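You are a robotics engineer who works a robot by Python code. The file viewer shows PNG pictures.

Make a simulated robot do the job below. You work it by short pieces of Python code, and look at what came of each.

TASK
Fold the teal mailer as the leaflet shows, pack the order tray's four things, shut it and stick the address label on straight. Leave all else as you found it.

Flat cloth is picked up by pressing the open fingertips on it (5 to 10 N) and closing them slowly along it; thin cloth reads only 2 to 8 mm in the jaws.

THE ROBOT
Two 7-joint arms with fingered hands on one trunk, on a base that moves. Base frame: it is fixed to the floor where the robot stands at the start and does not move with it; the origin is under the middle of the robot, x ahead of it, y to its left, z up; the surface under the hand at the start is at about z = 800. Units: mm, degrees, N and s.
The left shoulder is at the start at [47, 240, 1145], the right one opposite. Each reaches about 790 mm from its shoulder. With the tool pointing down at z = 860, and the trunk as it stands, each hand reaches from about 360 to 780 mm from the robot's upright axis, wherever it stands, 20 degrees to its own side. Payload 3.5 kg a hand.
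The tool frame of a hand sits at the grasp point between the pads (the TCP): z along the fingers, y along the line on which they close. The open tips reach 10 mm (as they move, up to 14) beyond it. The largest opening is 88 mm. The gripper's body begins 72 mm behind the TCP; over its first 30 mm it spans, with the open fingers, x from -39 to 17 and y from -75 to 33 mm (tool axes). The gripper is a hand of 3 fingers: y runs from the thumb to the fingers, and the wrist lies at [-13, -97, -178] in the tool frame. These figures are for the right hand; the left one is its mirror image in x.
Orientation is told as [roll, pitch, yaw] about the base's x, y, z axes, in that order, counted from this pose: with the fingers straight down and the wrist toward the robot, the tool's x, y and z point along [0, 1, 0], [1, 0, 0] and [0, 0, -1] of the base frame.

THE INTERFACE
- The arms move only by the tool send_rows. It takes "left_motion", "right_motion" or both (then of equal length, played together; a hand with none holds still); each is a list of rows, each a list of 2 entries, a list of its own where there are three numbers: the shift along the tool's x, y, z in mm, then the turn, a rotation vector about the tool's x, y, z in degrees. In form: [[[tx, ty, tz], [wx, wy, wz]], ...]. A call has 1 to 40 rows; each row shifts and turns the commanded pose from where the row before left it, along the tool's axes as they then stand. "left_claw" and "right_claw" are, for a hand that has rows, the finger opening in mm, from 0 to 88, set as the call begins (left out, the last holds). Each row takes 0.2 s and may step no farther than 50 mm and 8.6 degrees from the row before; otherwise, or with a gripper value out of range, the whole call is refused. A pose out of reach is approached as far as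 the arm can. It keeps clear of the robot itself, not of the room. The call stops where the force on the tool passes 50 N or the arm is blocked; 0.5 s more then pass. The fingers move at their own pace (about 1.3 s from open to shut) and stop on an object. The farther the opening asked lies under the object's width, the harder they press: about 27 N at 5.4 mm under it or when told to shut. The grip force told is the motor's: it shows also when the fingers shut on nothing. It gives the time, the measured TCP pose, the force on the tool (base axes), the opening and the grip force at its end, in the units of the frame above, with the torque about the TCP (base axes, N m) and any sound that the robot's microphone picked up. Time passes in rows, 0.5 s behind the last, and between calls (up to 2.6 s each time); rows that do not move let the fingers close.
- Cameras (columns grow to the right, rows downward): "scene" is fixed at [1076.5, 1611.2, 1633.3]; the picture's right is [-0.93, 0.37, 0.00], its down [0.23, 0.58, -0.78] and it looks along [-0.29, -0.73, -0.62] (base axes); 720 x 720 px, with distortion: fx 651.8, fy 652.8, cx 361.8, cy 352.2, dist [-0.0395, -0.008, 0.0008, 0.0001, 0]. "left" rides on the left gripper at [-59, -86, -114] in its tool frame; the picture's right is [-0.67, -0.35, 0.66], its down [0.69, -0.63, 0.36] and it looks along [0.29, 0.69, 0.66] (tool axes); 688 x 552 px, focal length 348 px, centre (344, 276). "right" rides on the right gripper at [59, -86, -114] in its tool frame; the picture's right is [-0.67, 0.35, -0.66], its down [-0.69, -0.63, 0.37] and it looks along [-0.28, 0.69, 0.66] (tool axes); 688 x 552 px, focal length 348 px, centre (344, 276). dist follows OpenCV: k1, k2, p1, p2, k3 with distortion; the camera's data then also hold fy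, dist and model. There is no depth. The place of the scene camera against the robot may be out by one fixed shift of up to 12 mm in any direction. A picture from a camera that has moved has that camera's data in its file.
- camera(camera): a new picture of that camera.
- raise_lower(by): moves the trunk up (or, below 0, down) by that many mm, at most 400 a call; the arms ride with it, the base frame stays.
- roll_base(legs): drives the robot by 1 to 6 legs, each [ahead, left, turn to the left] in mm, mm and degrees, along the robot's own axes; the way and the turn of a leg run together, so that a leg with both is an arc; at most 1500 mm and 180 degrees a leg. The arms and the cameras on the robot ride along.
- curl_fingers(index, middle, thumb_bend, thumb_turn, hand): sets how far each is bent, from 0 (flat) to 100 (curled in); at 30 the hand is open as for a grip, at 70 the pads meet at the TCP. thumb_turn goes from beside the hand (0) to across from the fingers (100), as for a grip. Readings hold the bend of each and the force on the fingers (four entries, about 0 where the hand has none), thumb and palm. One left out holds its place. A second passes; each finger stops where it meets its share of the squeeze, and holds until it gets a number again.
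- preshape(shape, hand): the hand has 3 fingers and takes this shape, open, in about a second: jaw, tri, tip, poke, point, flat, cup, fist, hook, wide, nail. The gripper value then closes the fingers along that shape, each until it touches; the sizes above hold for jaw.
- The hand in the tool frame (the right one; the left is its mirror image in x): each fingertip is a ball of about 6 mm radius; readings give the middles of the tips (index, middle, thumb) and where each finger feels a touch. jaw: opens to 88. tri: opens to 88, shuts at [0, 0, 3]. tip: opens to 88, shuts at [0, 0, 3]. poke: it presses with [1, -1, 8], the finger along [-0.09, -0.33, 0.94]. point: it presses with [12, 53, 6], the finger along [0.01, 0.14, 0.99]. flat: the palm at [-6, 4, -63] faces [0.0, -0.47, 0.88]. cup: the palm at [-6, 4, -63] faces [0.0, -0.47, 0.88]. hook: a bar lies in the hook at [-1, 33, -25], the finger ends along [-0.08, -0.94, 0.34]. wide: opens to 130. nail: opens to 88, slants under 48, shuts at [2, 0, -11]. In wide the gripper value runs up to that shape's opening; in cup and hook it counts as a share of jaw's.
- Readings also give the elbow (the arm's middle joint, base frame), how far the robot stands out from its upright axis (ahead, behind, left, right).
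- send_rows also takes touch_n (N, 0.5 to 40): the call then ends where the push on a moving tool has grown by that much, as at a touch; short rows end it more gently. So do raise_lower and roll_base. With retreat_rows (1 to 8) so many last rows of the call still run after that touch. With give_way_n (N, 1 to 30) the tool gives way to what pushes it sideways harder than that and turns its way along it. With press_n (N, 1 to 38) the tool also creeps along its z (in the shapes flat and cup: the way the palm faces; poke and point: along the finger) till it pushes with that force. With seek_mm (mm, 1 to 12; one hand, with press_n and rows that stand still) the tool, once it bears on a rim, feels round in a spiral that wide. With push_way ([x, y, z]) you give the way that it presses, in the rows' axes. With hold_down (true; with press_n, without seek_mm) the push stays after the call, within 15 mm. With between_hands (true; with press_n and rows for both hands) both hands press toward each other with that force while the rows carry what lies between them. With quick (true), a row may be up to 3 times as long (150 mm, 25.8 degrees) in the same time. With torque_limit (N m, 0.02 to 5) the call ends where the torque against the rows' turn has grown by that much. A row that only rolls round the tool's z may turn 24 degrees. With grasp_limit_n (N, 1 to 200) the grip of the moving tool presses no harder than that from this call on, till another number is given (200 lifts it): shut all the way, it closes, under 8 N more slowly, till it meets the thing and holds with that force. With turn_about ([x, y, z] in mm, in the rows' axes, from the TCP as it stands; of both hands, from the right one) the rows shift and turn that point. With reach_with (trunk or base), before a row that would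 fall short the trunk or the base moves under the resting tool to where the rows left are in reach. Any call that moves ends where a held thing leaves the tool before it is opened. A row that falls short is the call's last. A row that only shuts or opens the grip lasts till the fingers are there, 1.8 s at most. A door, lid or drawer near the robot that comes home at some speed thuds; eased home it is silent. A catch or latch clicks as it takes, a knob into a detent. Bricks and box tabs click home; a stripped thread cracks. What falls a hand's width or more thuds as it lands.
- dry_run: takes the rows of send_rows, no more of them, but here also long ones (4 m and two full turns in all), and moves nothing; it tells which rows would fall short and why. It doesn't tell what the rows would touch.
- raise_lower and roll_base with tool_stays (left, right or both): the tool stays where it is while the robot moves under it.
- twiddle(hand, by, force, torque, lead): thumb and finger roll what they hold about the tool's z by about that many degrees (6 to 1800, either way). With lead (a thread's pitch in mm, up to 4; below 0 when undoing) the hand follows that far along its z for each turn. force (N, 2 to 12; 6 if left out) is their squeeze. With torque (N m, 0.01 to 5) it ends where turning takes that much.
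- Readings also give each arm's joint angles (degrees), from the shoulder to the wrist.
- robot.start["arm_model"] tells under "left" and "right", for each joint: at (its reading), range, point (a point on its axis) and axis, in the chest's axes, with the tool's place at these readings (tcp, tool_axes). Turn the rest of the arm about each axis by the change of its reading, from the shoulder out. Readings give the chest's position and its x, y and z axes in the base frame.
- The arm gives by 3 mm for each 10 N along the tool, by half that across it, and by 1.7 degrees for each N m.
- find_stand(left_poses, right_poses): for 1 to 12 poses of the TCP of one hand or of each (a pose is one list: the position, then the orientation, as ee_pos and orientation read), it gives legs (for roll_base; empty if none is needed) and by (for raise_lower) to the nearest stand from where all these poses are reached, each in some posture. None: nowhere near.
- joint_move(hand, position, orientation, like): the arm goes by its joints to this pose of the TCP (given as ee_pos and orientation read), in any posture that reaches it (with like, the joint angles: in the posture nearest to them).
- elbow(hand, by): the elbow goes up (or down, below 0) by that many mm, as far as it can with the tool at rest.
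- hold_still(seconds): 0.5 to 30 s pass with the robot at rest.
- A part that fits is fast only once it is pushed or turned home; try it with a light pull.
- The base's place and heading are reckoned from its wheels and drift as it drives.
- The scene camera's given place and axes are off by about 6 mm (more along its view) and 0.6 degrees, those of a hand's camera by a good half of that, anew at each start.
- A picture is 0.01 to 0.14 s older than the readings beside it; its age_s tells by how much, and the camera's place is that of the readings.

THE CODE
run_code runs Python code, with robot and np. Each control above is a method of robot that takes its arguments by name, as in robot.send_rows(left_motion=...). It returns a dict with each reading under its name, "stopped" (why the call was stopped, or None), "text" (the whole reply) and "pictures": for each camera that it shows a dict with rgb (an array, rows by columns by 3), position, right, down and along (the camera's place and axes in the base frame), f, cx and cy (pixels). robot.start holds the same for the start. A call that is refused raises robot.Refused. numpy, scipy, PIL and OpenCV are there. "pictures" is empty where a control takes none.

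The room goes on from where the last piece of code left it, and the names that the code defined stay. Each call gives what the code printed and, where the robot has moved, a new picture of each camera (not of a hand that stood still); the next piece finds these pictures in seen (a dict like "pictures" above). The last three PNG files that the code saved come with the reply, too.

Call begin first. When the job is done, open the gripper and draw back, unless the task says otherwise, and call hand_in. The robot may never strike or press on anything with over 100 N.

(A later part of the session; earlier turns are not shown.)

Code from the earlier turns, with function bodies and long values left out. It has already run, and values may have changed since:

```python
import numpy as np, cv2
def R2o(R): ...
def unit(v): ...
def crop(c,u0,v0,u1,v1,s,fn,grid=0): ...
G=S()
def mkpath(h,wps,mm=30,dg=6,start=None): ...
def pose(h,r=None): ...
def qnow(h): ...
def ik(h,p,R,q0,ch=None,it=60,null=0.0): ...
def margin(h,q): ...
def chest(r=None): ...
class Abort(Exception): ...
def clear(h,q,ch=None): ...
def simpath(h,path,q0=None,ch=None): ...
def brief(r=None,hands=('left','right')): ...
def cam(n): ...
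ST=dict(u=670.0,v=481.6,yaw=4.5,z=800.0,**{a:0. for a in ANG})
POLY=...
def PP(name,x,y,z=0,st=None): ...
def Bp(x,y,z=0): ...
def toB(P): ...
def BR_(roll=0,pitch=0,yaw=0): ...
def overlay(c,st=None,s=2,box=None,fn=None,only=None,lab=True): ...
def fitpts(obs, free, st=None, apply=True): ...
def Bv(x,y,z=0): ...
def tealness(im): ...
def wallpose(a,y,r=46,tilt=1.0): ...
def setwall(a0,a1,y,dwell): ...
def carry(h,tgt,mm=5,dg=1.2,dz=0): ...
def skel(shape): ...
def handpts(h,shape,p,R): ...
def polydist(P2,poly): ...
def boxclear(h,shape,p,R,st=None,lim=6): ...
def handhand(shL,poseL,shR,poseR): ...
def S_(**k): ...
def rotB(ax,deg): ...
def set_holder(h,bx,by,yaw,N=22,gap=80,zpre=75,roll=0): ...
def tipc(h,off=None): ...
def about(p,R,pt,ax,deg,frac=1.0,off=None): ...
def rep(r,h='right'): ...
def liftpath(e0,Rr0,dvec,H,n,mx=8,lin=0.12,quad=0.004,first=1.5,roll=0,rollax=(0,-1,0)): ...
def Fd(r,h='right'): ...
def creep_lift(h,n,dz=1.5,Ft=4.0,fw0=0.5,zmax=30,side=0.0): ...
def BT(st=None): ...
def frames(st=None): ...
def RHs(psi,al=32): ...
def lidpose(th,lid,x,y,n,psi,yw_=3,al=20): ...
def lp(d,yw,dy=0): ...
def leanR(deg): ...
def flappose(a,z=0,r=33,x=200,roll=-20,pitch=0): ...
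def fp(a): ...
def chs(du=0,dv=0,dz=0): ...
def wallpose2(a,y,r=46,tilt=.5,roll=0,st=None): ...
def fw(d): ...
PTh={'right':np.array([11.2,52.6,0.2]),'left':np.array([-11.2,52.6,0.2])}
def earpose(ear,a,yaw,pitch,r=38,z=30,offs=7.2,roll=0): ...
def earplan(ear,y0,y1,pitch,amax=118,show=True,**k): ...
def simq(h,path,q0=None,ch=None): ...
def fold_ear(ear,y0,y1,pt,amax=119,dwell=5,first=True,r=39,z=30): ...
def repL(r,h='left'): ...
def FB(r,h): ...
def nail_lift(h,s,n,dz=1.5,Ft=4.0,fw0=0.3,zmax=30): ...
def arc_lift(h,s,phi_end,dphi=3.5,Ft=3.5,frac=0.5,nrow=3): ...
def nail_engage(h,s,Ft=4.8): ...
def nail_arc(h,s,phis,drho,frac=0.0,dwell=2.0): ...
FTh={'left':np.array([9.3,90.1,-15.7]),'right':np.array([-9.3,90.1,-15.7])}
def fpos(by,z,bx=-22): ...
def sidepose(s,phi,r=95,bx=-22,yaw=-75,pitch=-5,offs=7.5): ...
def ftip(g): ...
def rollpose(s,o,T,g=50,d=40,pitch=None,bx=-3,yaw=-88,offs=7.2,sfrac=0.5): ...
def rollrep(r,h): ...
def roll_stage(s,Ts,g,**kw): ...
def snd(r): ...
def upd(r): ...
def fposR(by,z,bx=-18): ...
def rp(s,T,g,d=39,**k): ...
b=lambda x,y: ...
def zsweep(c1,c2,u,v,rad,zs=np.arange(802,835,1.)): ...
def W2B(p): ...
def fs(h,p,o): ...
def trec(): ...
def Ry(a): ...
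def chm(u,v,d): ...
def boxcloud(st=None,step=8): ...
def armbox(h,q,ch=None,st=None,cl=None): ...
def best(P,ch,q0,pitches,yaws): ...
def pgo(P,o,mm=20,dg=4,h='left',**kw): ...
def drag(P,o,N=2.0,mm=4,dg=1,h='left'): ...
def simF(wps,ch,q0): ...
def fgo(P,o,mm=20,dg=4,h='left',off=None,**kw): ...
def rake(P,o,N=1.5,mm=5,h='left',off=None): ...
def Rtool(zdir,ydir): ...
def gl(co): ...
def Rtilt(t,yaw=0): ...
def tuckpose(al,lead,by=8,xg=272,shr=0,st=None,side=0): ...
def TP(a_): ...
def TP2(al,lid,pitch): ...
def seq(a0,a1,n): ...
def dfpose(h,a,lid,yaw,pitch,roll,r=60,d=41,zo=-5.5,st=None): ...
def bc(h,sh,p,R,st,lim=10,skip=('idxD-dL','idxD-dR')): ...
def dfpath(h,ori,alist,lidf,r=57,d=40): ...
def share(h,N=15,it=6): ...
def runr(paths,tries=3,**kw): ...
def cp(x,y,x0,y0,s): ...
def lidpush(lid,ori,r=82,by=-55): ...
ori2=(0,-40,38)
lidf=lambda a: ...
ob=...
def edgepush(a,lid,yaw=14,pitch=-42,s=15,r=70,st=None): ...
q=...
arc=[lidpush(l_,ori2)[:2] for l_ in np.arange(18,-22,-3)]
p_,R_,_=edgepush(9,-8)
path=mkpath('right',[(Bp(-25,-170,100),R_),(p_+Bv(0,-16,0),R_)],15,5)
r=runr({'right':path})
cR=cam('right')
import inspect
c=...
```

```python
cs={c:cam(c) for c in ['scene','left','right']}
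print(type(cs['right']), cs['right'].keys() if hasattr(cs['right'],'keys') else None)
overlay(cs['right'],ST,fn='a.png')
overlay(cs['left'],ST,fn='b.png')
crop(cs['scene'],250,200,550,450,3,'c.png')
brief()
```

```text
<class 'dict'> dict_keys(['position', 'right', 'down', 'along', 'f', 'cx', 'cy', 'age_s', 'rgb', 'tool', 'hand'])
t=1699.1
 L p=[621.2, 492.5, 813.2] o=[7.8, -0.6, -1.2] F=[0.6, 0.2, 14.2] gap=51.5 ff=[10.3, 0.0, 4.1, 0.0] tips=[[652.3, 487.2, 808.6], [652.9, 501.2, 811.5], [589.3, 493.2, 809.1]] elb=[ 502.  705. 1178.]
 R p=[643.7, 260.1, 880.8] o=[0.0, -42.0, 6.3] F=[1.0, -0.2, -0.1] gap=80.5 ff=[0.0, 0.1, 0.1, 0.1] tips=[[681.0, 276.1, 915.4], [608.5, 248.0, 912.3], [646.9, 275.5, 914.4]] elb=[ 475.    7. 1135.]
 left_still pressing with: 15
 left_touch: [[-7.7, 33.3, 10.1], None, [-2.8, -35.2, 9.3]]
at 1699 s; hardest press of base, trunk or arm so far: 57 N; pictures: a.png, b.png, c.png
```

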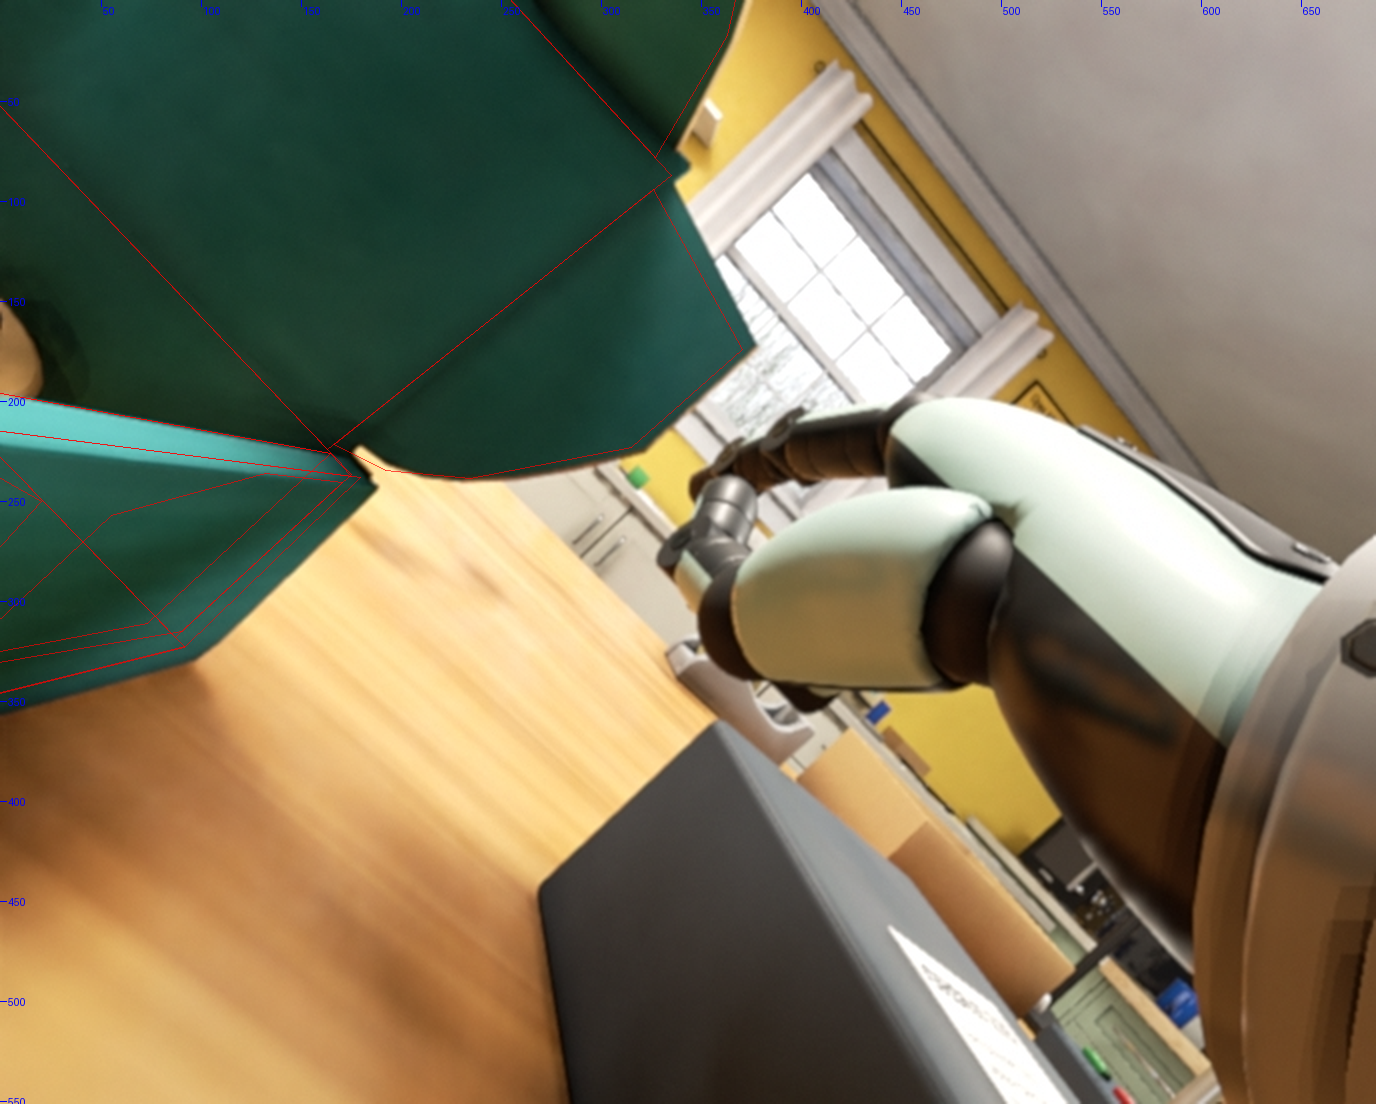

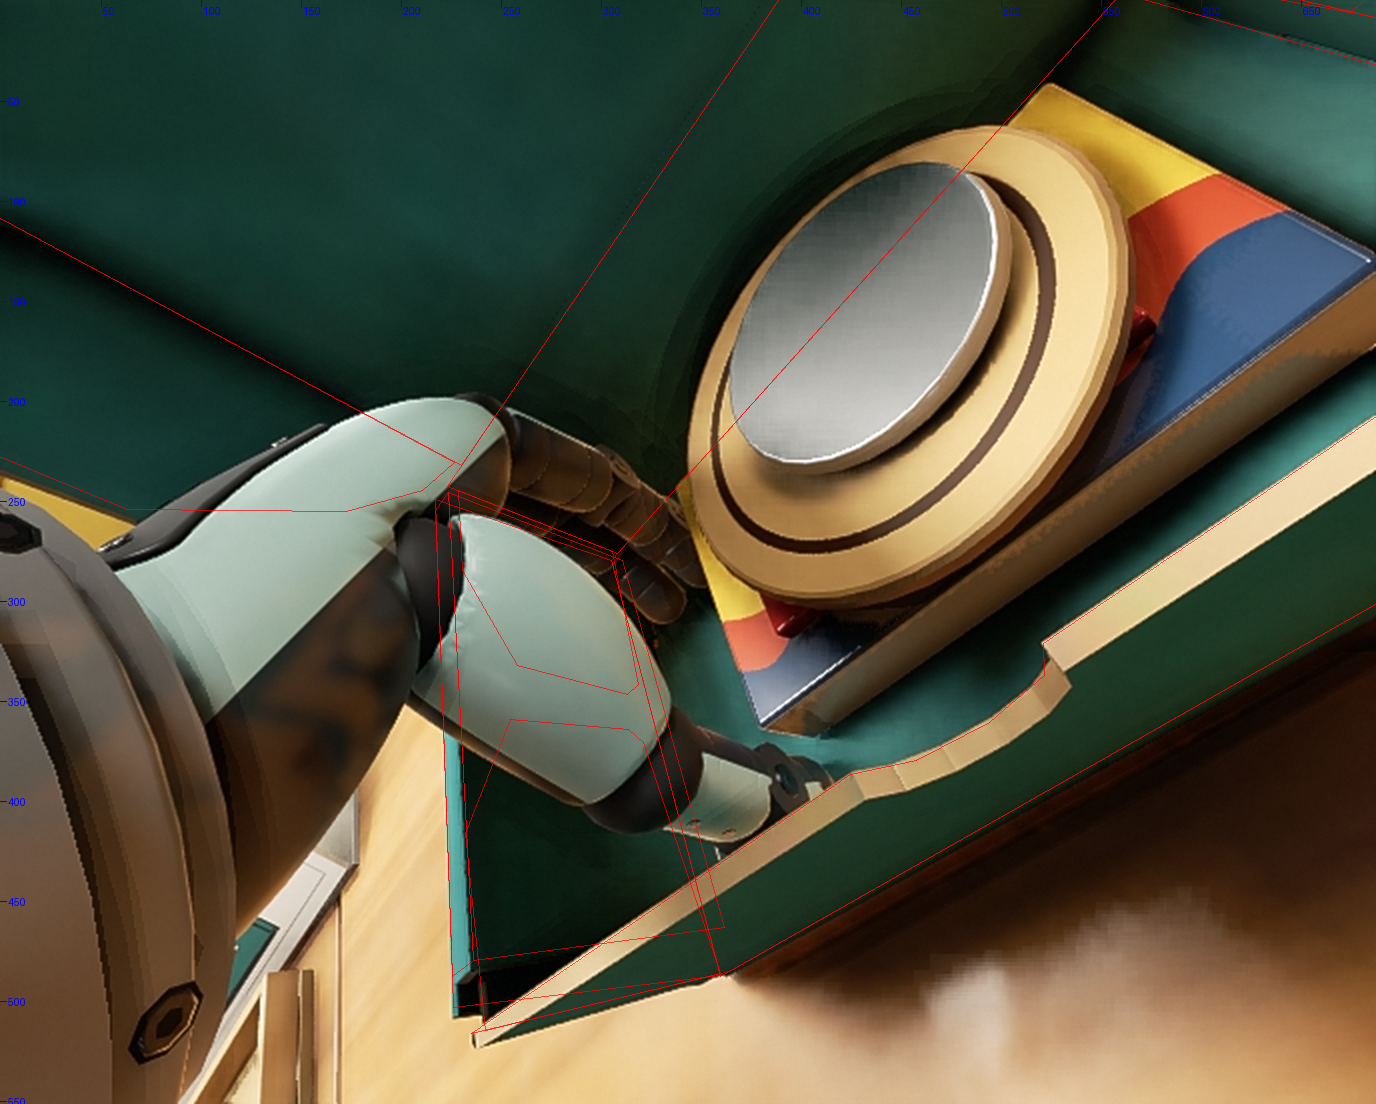

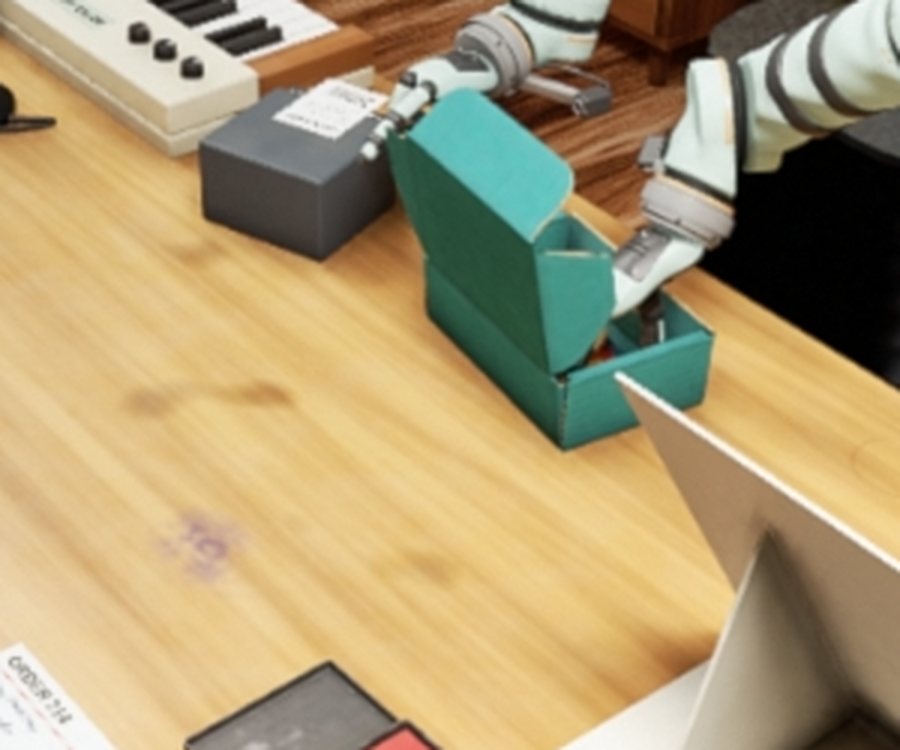

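```python
print(POLY['dR']); print(POLY['lid']); print(POLY['tuck'])
ST.update(u=622.5,v=436.5,yaw=-7.3)
cl=boxcloud(ST)
for a in [9,20,35,50,65,80,92,104]:
    lid=-10+6*(a-9)/95
    p,R,st=edgepush(a,lid)
    print(a,np.round(p),np.round(p+R@PTh['right']),boxclear('right','point',p,R,st,8), handhand('jaw50',pose('left'),'point',(p,R)))
overlay(cs['right'],ST,fn='a.png')
```

```text
[(119.5, -82.7), (124, -96.2), (137.2, -111.6), (170.7, -132.3), (209.5, -132.3), (225.7, -82.7)]
[(117.5, 82.7), (117.5, -82.7), (232.5, -82.7), (232.5, 82.7)]
[(232.5, 76.5), (232.5, -76.5), (266, -76.5), (279, -71), (284.5, -59), (284.5, 59), (279, 71), (266, 76.5)]
9 [651. 276. 882.] [689. 292. 917.] idxM-dR:-1o idxD-dR:-0o cam/cam:54
20 [642. 280. 884.] [679. 296. 919.] idxM-dR:-1o idxD-dR:-0o cam/cam:53
35 [630. 288. 887.] [668. 303. 922.] idxM-dR:-1o idxD-dR:-1o cam/cam:52
50 [621. 298. 888.] [658. 314. 923.] idxM-dR:-1o idxD-dR:-1o cam/cam:49
65 [614. 310. 889.] [652. 326. 924.] idxM-dR:-1o idxD-dR:-1o cam/cam:44
80 [609. 322. 887.] [647. 338. 922.] idxD-dR:-1o idxM-dR:-0o cam/cam:41
92 [607. 330. 887.] [645. 346. 922.] idxD-dR:-1o idxM-dR:2o cam/cam:38
104 [608. 338. 887.] [645. 354. 922.] idxD-dR:-1o idxM-dR:5o cam/cam:34
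at 1699 s; hardest press of base, trunk or arm so far: 57 N; pictures: a.png
```

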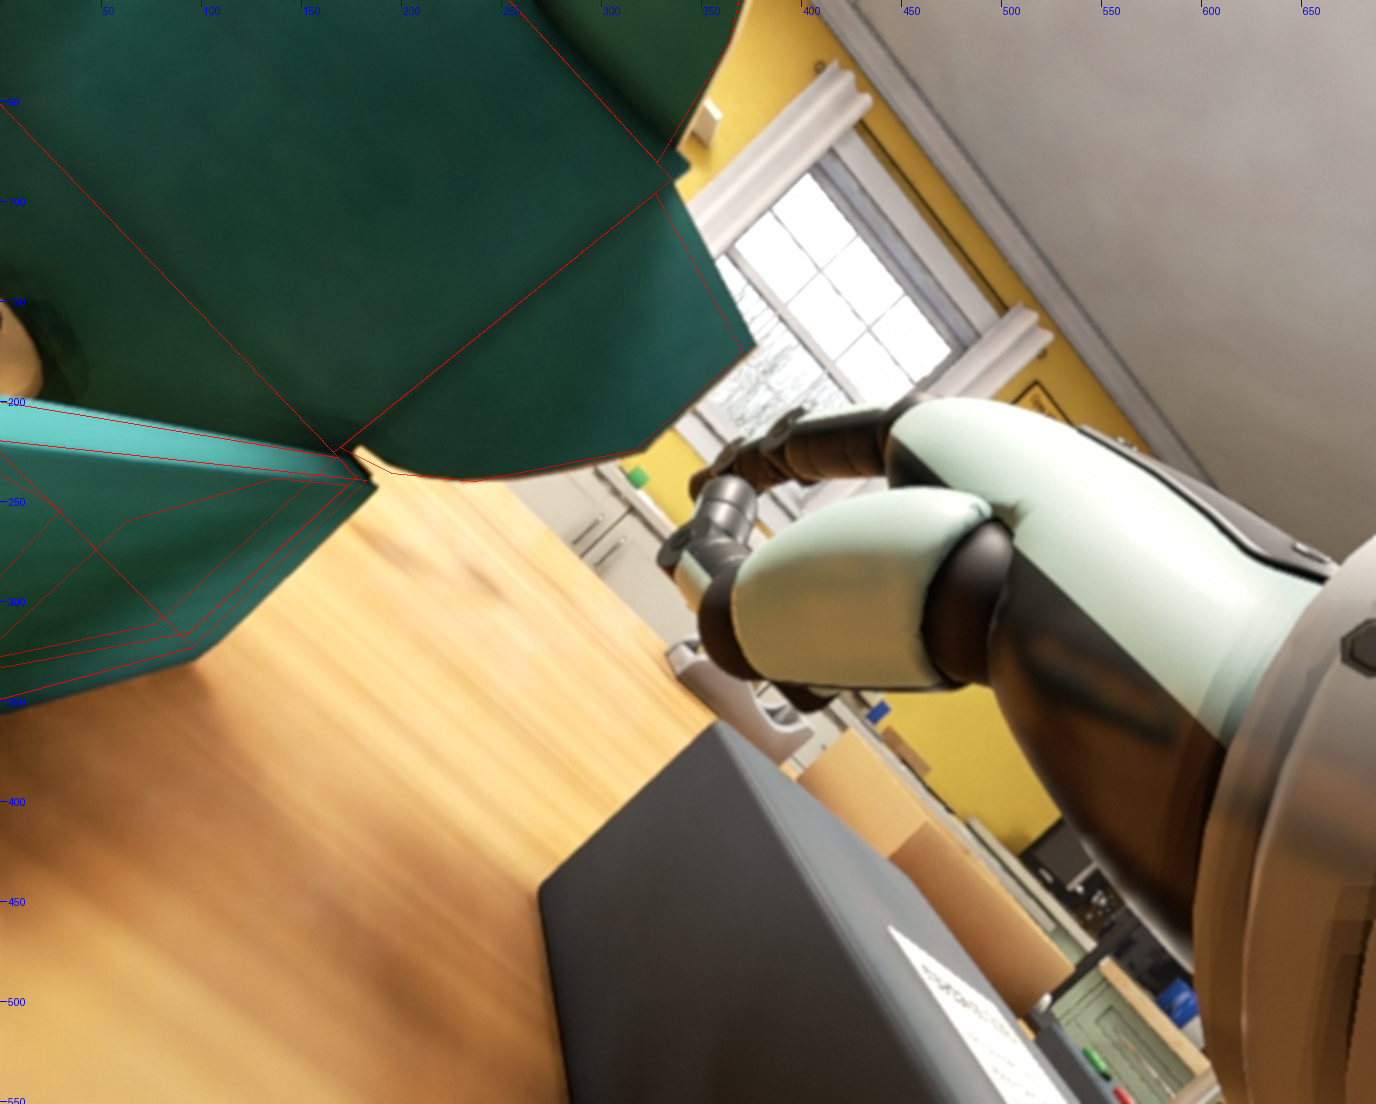

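```python
wps=[edgepush(a,-10+6*(a-9)/95)[:2] for a in np.arange(9,52,4)]
p0,R0_=pose('right')
path=mkpath('right',wps,mm=4,dg=3)
print(len(path))
try:
    r=runr({'right':path},touch_n=10)
except Abort as e: print('ABORT',e)
brief()
c=cam('right'); overlay(c,S_(dR=49,lid=-7.5),fn='a.png')
crop(cam('scene'),250,200,550,450,3,'c.png')
```

```text
15
t=1702.6
 L p=[621.0, 492.6, 813.1] o=[7.8, -0.6, -1.1] F=[1.1, 0.3, 14.5] gap=50.4 ff=[11.8, 0.0, 3.4, 0.0] tips=[[652.2, 486.9, 810.2], [652.7, 501.3, 811.4], [589.1, 493.2, 809.0]] elb=[ 502.  705. 1178.]
 R p=[621.1, 298.4, 889.4] o=[0.3, -41.9, 5.8] F=[-0.7, -2.2, -0.1] gap=0.0 ff=[2.4, 0.0, 0.0, 0.0] tips=[[658.5, 314.0, 924.0], [585.9, 286.3, 920.9], [624.5, 313.6, 923.0]] elb=[ 492.   41. 1131.]
 left_still pressing with: 15
 left_touch: [[-8.1, 33.3, 9.8], None, [-3.0, -35.3, 9.9]]
 right_touch: [[17.0, 49.7, -16.7], None, None]
at 1703 s; hardest press of base, trunk or arm so far: 57 N; pictures: scene, right, a.png, c.png
```

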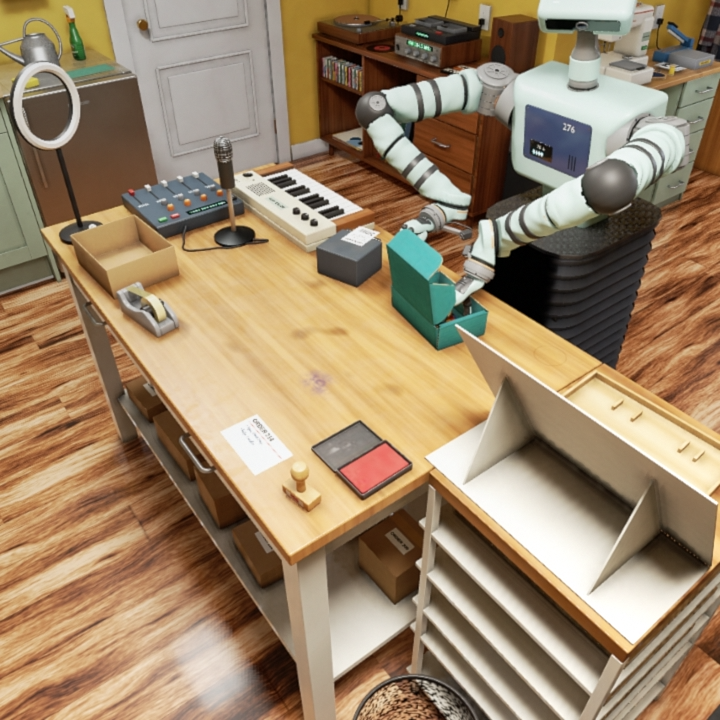

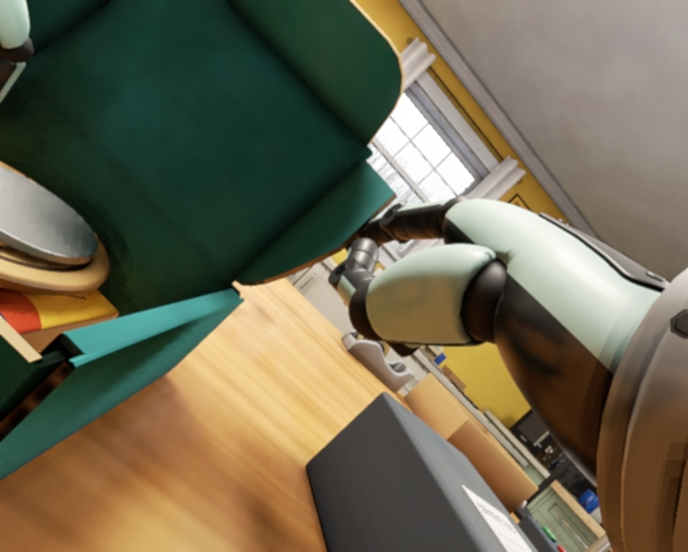

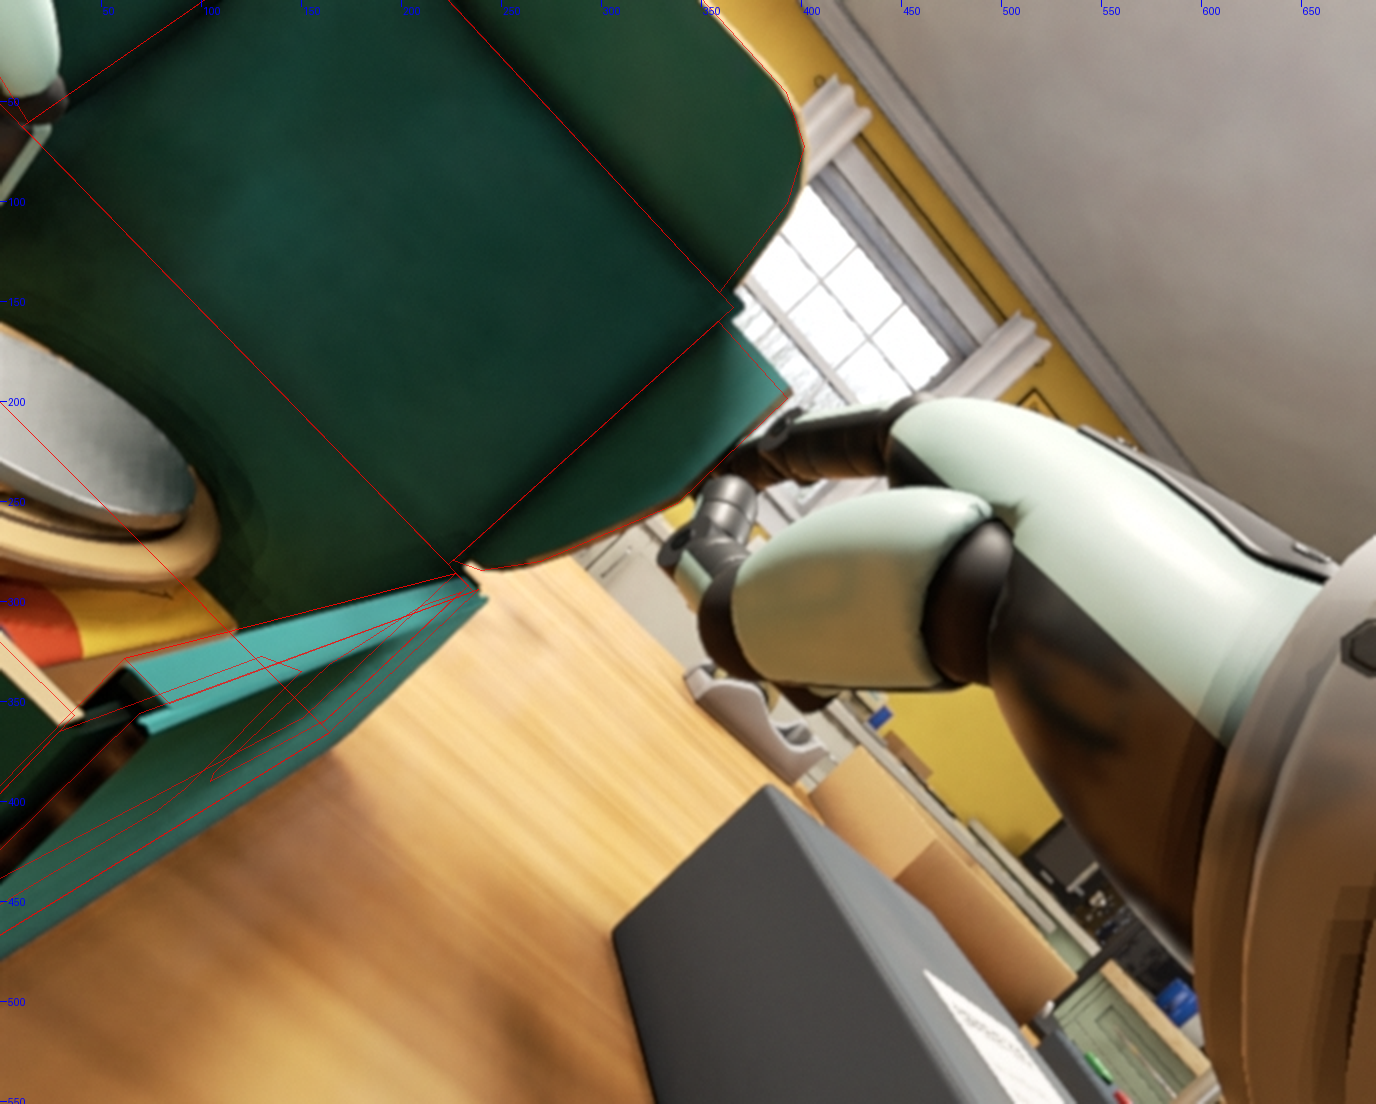

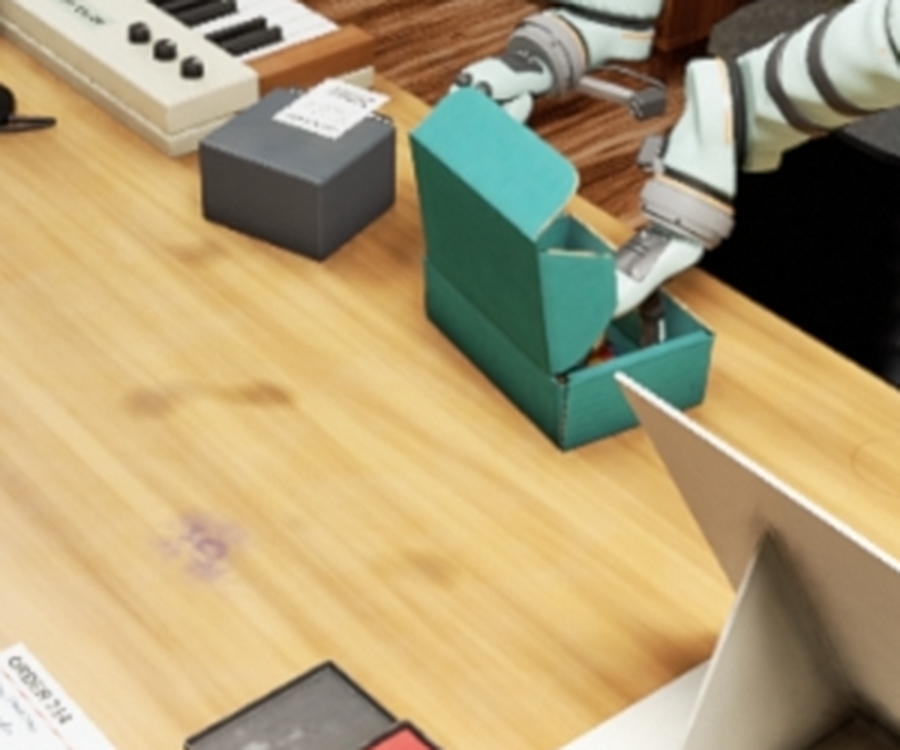

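```python
wps=[edgepush(a,-10+5*(a-9)/95)[:2] for a in list(np.arange(53,104,4))+[104]]
path=mkpath('right',wps,mm=4,dg=3)
print(len(path))
try:
    r=runr({'right':path},touch_n=10)
except Abort as e: print('ABORT',e)
brief()
c=cam('right'); overlay(c,S_(dR=104,lid=-5),fn='a.png')
p,R=pose('right')
back=[edgepush(a,-6)[:2] for a in [95,85,75,65]]
pe,Re=back[-1]
back.append((pe+Bv(0,-25,0),Re))
try:
    r=runr({'right':mkpath('right',back,mm=10,dg=3)})
except Abort as e: print('ABORT',e)
brief()
c=cam('right'); overlay(c,S_(dR=76,lid=-7),fn='b.png')
crop(cam('scene'),250,200,550,450,3,'c.png')
```

```text
15
t=1706.1
 L p=[622.6, 492.4, 814.1] o=[7.6, -1.0, -1.2] F=[1.5, 0.5, 16.3] gap=48.5 ff=[12.3, 0.1, 3.6, 0.0] tips=[[653.1, 487.0, 809.9], [654.4, 501.1, 812.6], [592.9, 495.1, 811.2]] elb=[ 501.  701. 1178.]
 R p=[609.1, 338.0, 887.3] o=[-0.0, -42.2, 6.8] F=[-0.6, -2.6, 0.2] gap=0.0 ff=[2.0, 0.0, 0.0, 0.0] tips=[[646.3, 354.0, 921.2], [573.9, 325.6, 918.7], [612.0, 353.4, 920.9]] elb=[ 504.   83. 1119.]
 left_still pressing with: 15
 left_touch: [[-8.0, 32.0, 10.3], None, [-1.3, -34.4, 9.2]]
 right_touch: [[16.6, 56.2, 4.9], None, None]
t=1708.0
 L p=[622.4, 492.4, 814.0] o=[7.8, -0.4, -1.2] F=[2.3, 0.4, 15.3] gap=49.2 ff=[8.3, 0.0, 7.6, 0.0] tips=[[652.3, 486.6, 810.3], [654.1, 501.1, 812.2], [591.1, 493.8, 811.0]] elb=[ 501.  701. 1178.]
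 R p=[609.1, 285.5, 886.8] o=[-0.1, -42.0, 7.3] F=[0.2, -0.4, -0.7] gap=80.6 ff=[0.0, 0.1, 0.0, 0.0] tips=[[646.4, 301.9, 920.6], [574.2, 272.8, 918.3], [612.1, 300.9, 920.4]] elb=[ 490.   33. 1131.]
 left_still pressing with: 15
 left_touch: [[-8.3, 32.7, 8.7], None, [-2.6, -35.3, 9.4]]
at 1708 s; hardest press of base, trunk or arm so far: 57 N; pictures: scene, right, a.png, b.png, c.png
```

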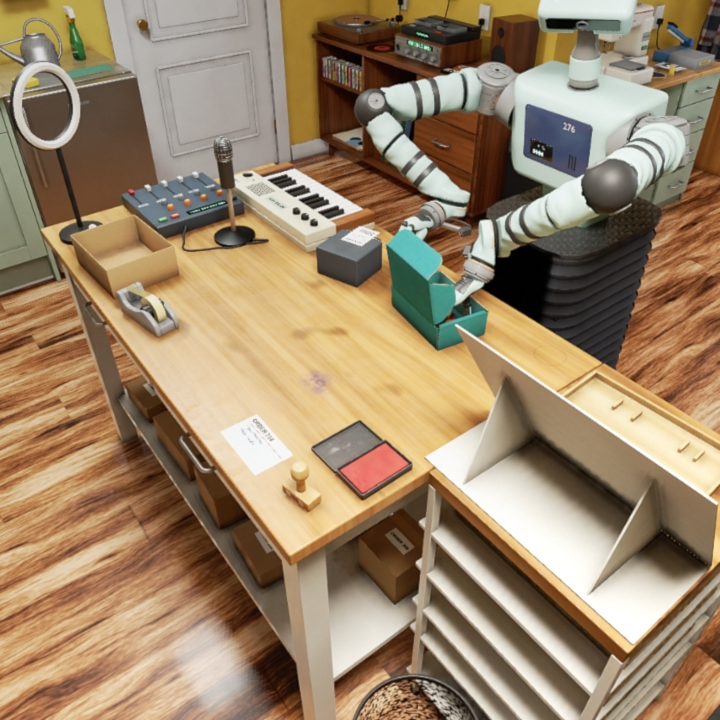

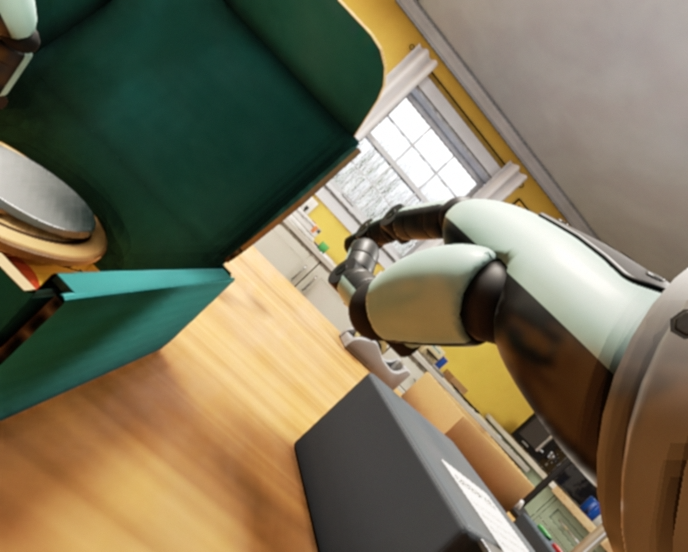

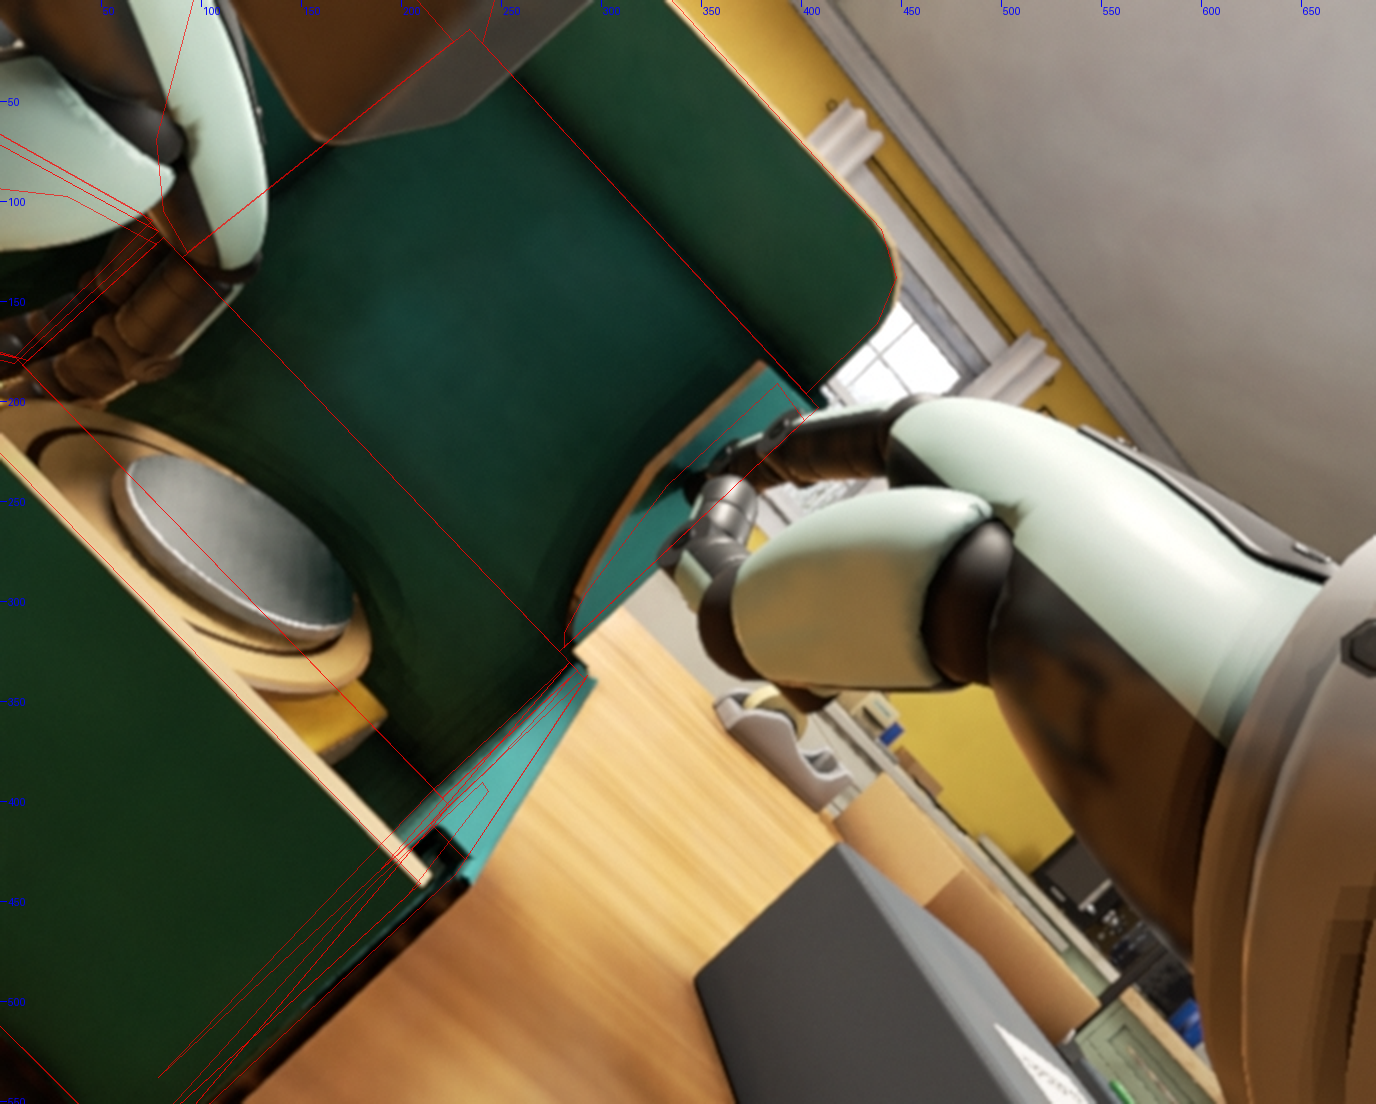

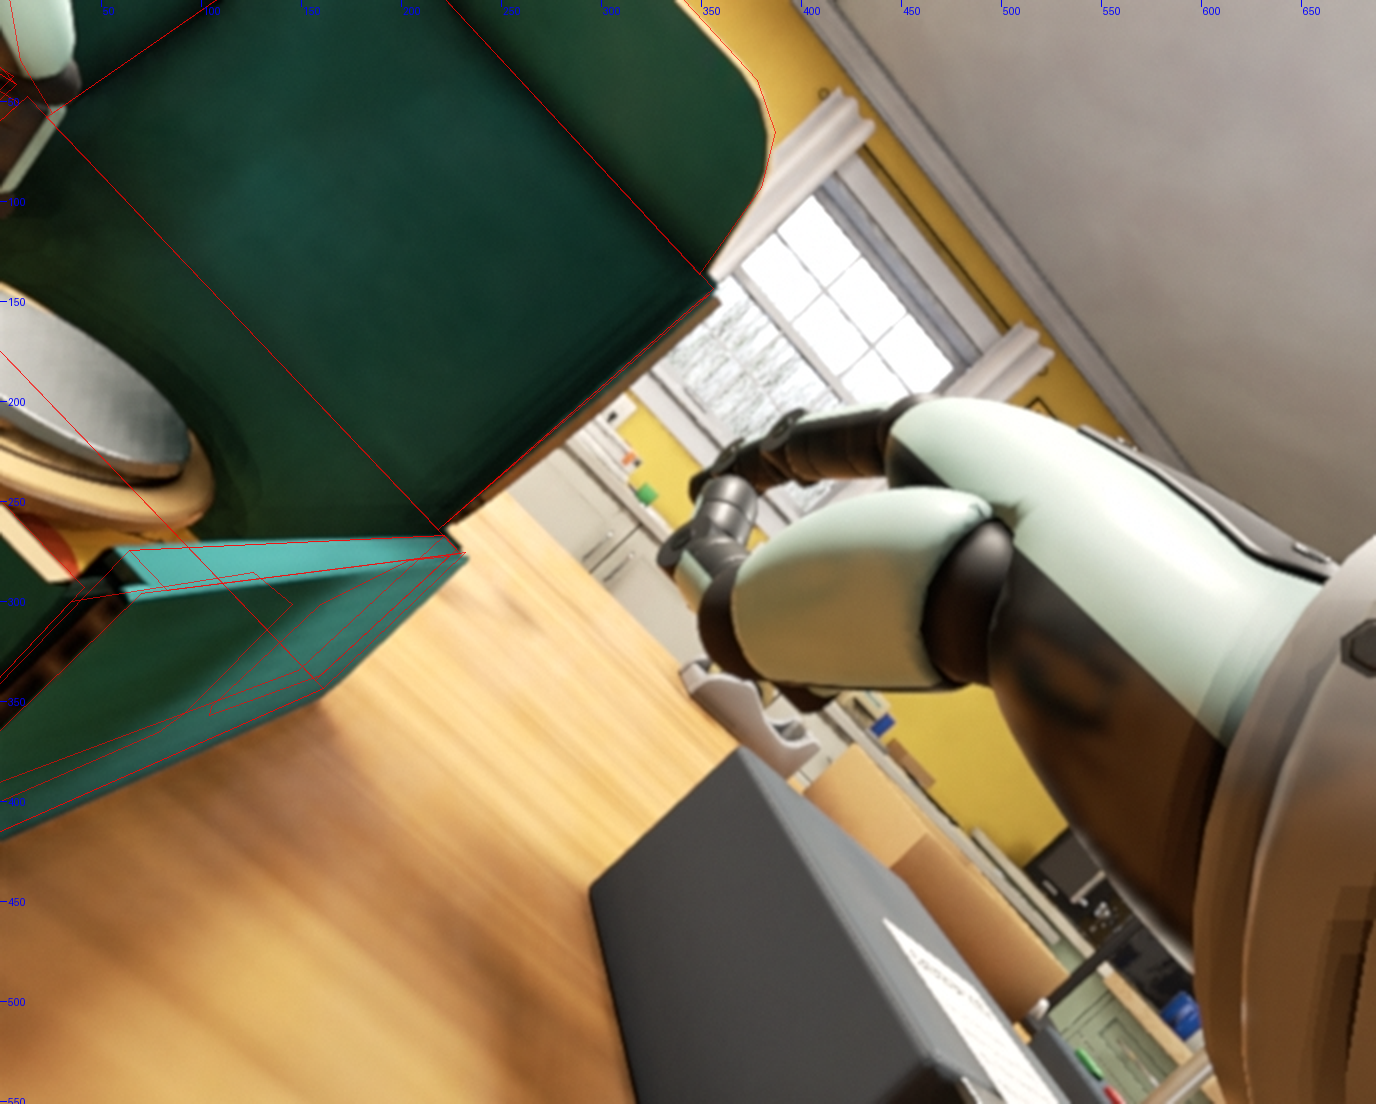

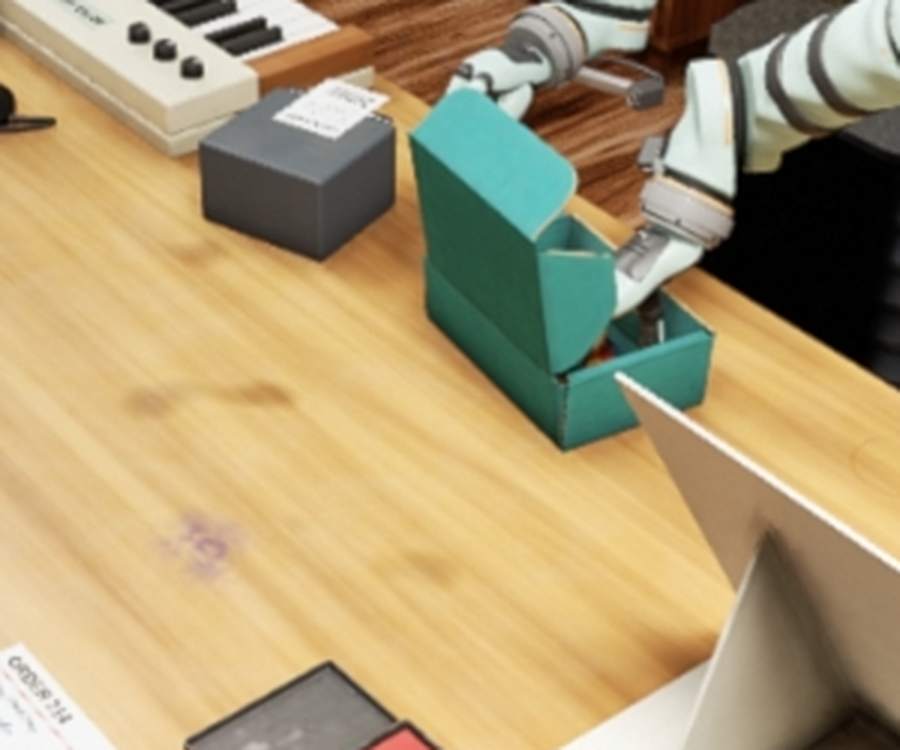

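```python
ST.update(dR=76,lid=-7)
cl=boxcloud(ST)
pL,RL=pose('left')
print(toB(pL))
for d in [(0,0,0),(0,0,10),(-3,0,25),(-8,0,45),(-15,0,65),(-40,10,85),(-70,40,100)]:
    print(d,boxclear('left','jaw50',pL+Bv(*d),RL,ST,15))
def Lpose(h,lid,a=92,gap=60,yaw=30,dp=-8,s=88,dth=36,st=None,roll=0):
    st=dict(st or ST); st['lid']=lid; sg=1 if h=='left' else -1
    k='dL' if h=='left' else 'dR'; st['dL']=st['dR']=a
    lean=90-(st['B']+lid)
    R=BR_(0,lean+dp,0)@(BR_(0,0,0).T@BR_(sg*roll,0,-sg*yaw))
    T=PP(k,117.5+s,sg*(82.7+dth),-6,st)
    return T,R,st
print(FTh)
for h in ['left','right']:
    T,R,st=Lpose(h,-7); print(h,R2o(R),toB(T))
print(G.last['right_fingertips'] if 'right_fingertips' in G.last else [k for k in G.last])
```

```text
[-7.18073683 55.41009896 14.        ]
(0, 0, 0) idxD-base:5i thD-base:5i midD-base:6i thM-F:13i thB-F:14i thD-F:14i midD-iL:12o midM-iL:13o midP-iL:15o idxD-table:6
(0, 0, 10) idxD-base:15i thM-F:14i midP-sL:15i midD-iL:12o midM-iL:13o midP-iL:15o
(-3, 0, 25) thM-F:12i thD-F:13i midM-sL:14i midD-sL:15i midD-iL:12o midM-iL:13o
(-8, 0, 45) thD-F:11i midD-sL:12i midD-iL:12o
(-15, 0, 65) 
(-40, 10, 85) 
(-70, 40, 100) 
{'left': array([  9.3,  90.1, -15.7]), 'right': array([ -9.3,  90.1, -15.7])}
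left [ -1.00030471   1.73196284 -37.31512037] [ 43.12649132  87.43996308 149.8688534 ]
right [ 1.00030471  1.73196284 22.71512037] [ 43.12649132 -87.43996308 149.8688534 ]
[[11.5, 51.6, 1.0], [-8.2, -5.9, -47.7], [14.9, 26.1, -21.7]]
at 1708 s; hardest press of base, trunk or arm so far: 57 N; pictures: none, as the robot has not moved
```

```python
def jtips(h,gap):
    g=gap/2+6.2; z=np.interp(gap,[0,30,50,88],[3,5,5,2]); m=1 if h=='right' else -1
    return np.array([[5*m,g,z],[-9*m,g,z],[0,-g,z]])
def Lpose(h,lid,a=92,yaw=30,dp=0,s=92,dth=36,st=None,roll=0,gap=None,nb=6):
    st=dict(st or ST); st['lid']=lid; sg=1 if h=='left' else -1
    k='dL' if h=='left' else 'dR'; st['dL']=st['dR']=a
    lean=90-(st['B']+lid)
    R=BR_(0,lean+dp,0)@(BR_(0,0,0).T@np.eye(3))@BR_(sg*roll,0,-sg*yaw) if False else None
    Rb=BR_(0,lean+dp,0)@BR_(0,0,0).T
    R=Rb@BR_(sg*roll,0,-sg*yaw)
    T=PP(k,117.5+s,sg*(82.7+dth),-6,st)
    O=PP('lid',150,0,0,st); n=PP('lid',150,0,-1,st)-O
    if gap is None:
        best=None
        for g in np.arange(10,88,0.5):
            tp=jtips(h,g); p=T-R@tp[2]
            e=min((p+R@tp[0]-O)@n,(p+R@tp[1]-O)@n)-nb
            if best is None or abs(e)<best[0]: best=(abs(e),g)
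        gap=best[1]
    p=T-R@jtips(h,gap)[2]
    return p,R,st,gap
for yaw in [15,25,35,45]:
  for dp in [0,-10]:
    for s in [85,95]:
        p,R,st,g=Lpose('right',-7,yaw=yaw,dp=dp,s=s)
        pl,Rl,_,_=Lpose('left',-7,yaw=yaw,dp=dp,s=s)
        print(yaw,dp,s,g,np.round(R2o(R)),boxclear('right','jaw%d'%round(g),p,R,st,10),handhand('jaw%d'%round(g),(pl,Rl),'jaw%d'%round(g),(p,R)))
```

```text
15 0 85 32.5 [ 3. 10.  8.] idxM-lid:-6o idxD-lid:-6o idxP-lid:-1o midD-lid:3o midM-lid:5o idxM-tuck:-5i idxP-tuck:-1o thB-tuck:4i idxD-tuck:6i thM-tuck:9i midM-tuck:10o thD-dR:-0o midD-dR:3o idxM-dR:3i idxD-dR:4i midM-dR:5o thM-dR:5o idxP-dR:10i cam/cam:44
15 0 95 32.5 [ 3. 10.  8.] idxM-lid:-6o idxD-lid:-6o midD-lid:3o midM-lid:5o idxP-lid:9o idxM-tuck:-5i idxD-tuck:-4i thB-tuck:7i idxP-tuck:7o midM-tuck:8o midD-tuck:8o thM-tuck:9i thD-dR:-0o midD-dR:3o idxM-dR:4i idxD-dR:5i midM-dR:5o cam/cam:44
15 -10 85 33.5 [0. 0. 8.] idxM-lid:-7i idxD-lid:-6i midD-lid:3o midM-lid:3o idxP-lid:6i idxM-tuck:-6o idxD-tuck:-1i idxP-tuck:1o midM-tuck:6o midD-tuck:7o thB-tuck:9i thD-dR:-0o midD-dR:3o midM-dR:3o idxM-dR:4i idxD-dR:4i thM-dR:6o cam/cam:43
15 -10 95 33.5 [0. 0. 8.] idxD-lid:-5o idxM-lid:-4i midD-lid:3o midM-lid:4o idxM-tuck:-5o idxD-tuck:-4o midM-tuck:6o midD-tuck:6o idxP-tuck:9o thD-dR:-0o midD-dR:3o idxD-dR:5i midM-dR:7o idxM-dR:8i cam/cam:43
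25 0 85 36.5 [ 4.  9. 18.] idxM-lid:-6o idxD-lid:-6o idxP-lid:-1o midD-lid:5o midM-lid:7o idxM-tuck:-5i idxP-tuck:-1o thB-tuck:4o idxD-tuck:6i thM-tuck:9i thD-dR:-0o thM-dR:6o midD-dR:7i midM-dR:10i cam/cam:72
25 0 95 36.5 [ 4.  9. 18.] idxM-lid:-6o idxD-lid:-6o midD-lid:5o midM-lid:7o idxP-lid:9o idxM-tuck:-5i idxD-tuck:-4i idxP-tuck:7o thB-tuck:7i midM-tuck:8o midD-tuck:8o thM-tuck:9i thD-dR:-0o midD-dR:7i midM-dR:10i cam/cam:72
25 -10 85 37.0 [ 0.  0. 18.] idxM-lid:-6i idxD-lid:-6i midM-lid:4o midD-lid:5o idxP-lid:6i idxM-tuck:-7o idxD-tuck:-1i idxP-tuck:-0o midM-tuck:6o midD-tuck:6o thB-tuck:9i thD-dR:-0o thM-dR:6o midD-dR:7i midM-dR:8i cam/cam:72
25 -10 95 37.0 [ 0.  0. 18.] idxD-lid:-5o idxM-lid:-3i midD-lid:5o midM-lid:5o idxM-tuck:-5o idxD-tuck:-5o midD-tuck:5o midM-tuck:5o idxP-tuck:8o thD-dR:-0o midD-dR:7i cam/cam:72
35 0 85 42.5 [ 6.  8. 28.] idxM-lid:-7o idxD-lid:-6o idxP-lid:-1o midD-lid:7o midM-lid:9o idxM-tuck:-5i idxP-tuck:-2o thB-tuck:4o idxD-tuck:5i thM-tuck:8i thD-dR:-0o thM-dR:6o idxP/idxP:91
35 0 95 42.5 [ 6.  8. 28.] idxM-lid:-6o idxD-lid:-6o midD-lid:7o midM-lid:9o idxP-lid:9o idxM-tuck:-5i idxD-tuck:-4i thB-tuck:6o idxP-tuck:6o thM-tuck:8i midM-tuck:9o midD-tuck:10o thD-dR:-0o idxP/idxP:91
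35 -10 85 43.5 [ 0.  0. 28.] idxM-lid:-6i idxD-lid:-6i idxP-lid:6i midM-lid:6o midD-lid:7o idxM-tuck:-7o idxD-tuck:-1i idxP-tuck:-1o midM-tuck:7o thB-tuck:7i midD-tuck:7o thD-dR:0o thM-dR:6o idxP/idxP:90
35 -10 95 43.5 [ 0.  0. 28.] idxD-lid:-5o idxM-lid:-3i midD-lid:7o midM-lid:7o idxM-tuck:-5o idxD-tuck:-5o midM-tuck:7o midD-tuck:7o idxP-tuck:8o thB-tuck:9i thD-dR:0o idxP/idxP:90
45 0 85 52.5 [ 7.  7. 38.] idxM-lid:-7o idxD-lid:-5o idxP-lid:-1o midD-lid:9o midM-lid:10o idxM-tuck:-5i idxP-tuck:-2o thB-tuck:1o thM-tuck:5i idxD-tuck:6i thD-dR:-0o thM-dR:5o idxD/idxD:66
45 0 95 52.5 [ 7.  7. 38.] idxM-lid:-6o idxD-lid:-5o idxP-lid:9o midD-lid:9o midM-lid:10o idxM-tuck:-5i idxD-tuck:-4i thB-tuck:4o thM-tuck:6i idxP-tuck:6o thD-dR:-0o idxD/idxD:66
45 -10 85 53.0 [ 0.  0. 38.] idxM-lid:-6i idxD-lid:-6i idxP-lid:6i midM-lid:7o midD-lid:7o idxM-tuck:-7o idxP-tuck:-2o idxD-tuck:-1i thB-tuck:4i midM-tuck:7o midD-tuck:8o thM-tuck:10i thD-dR:0o thM-dR:6o idxD/idxD:65
45 -10 95 53.0 [ 0.  0. 38.] idxD-lid:-5o idxM-lid:-4i midM-lid:8o midD-lid:8o idxM-tuck:-5o idxD-tuck:-5o thB-tuck:6i idxP-tuck:7o midM-tuck:8o midD-tuck:8o thM-tuck:8i thD-dR:0o idxD/idxD:65
at 1708 s; hardest press of base, trunk or arm so far: 57 N; pictures: none, as the robot has not moved
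```

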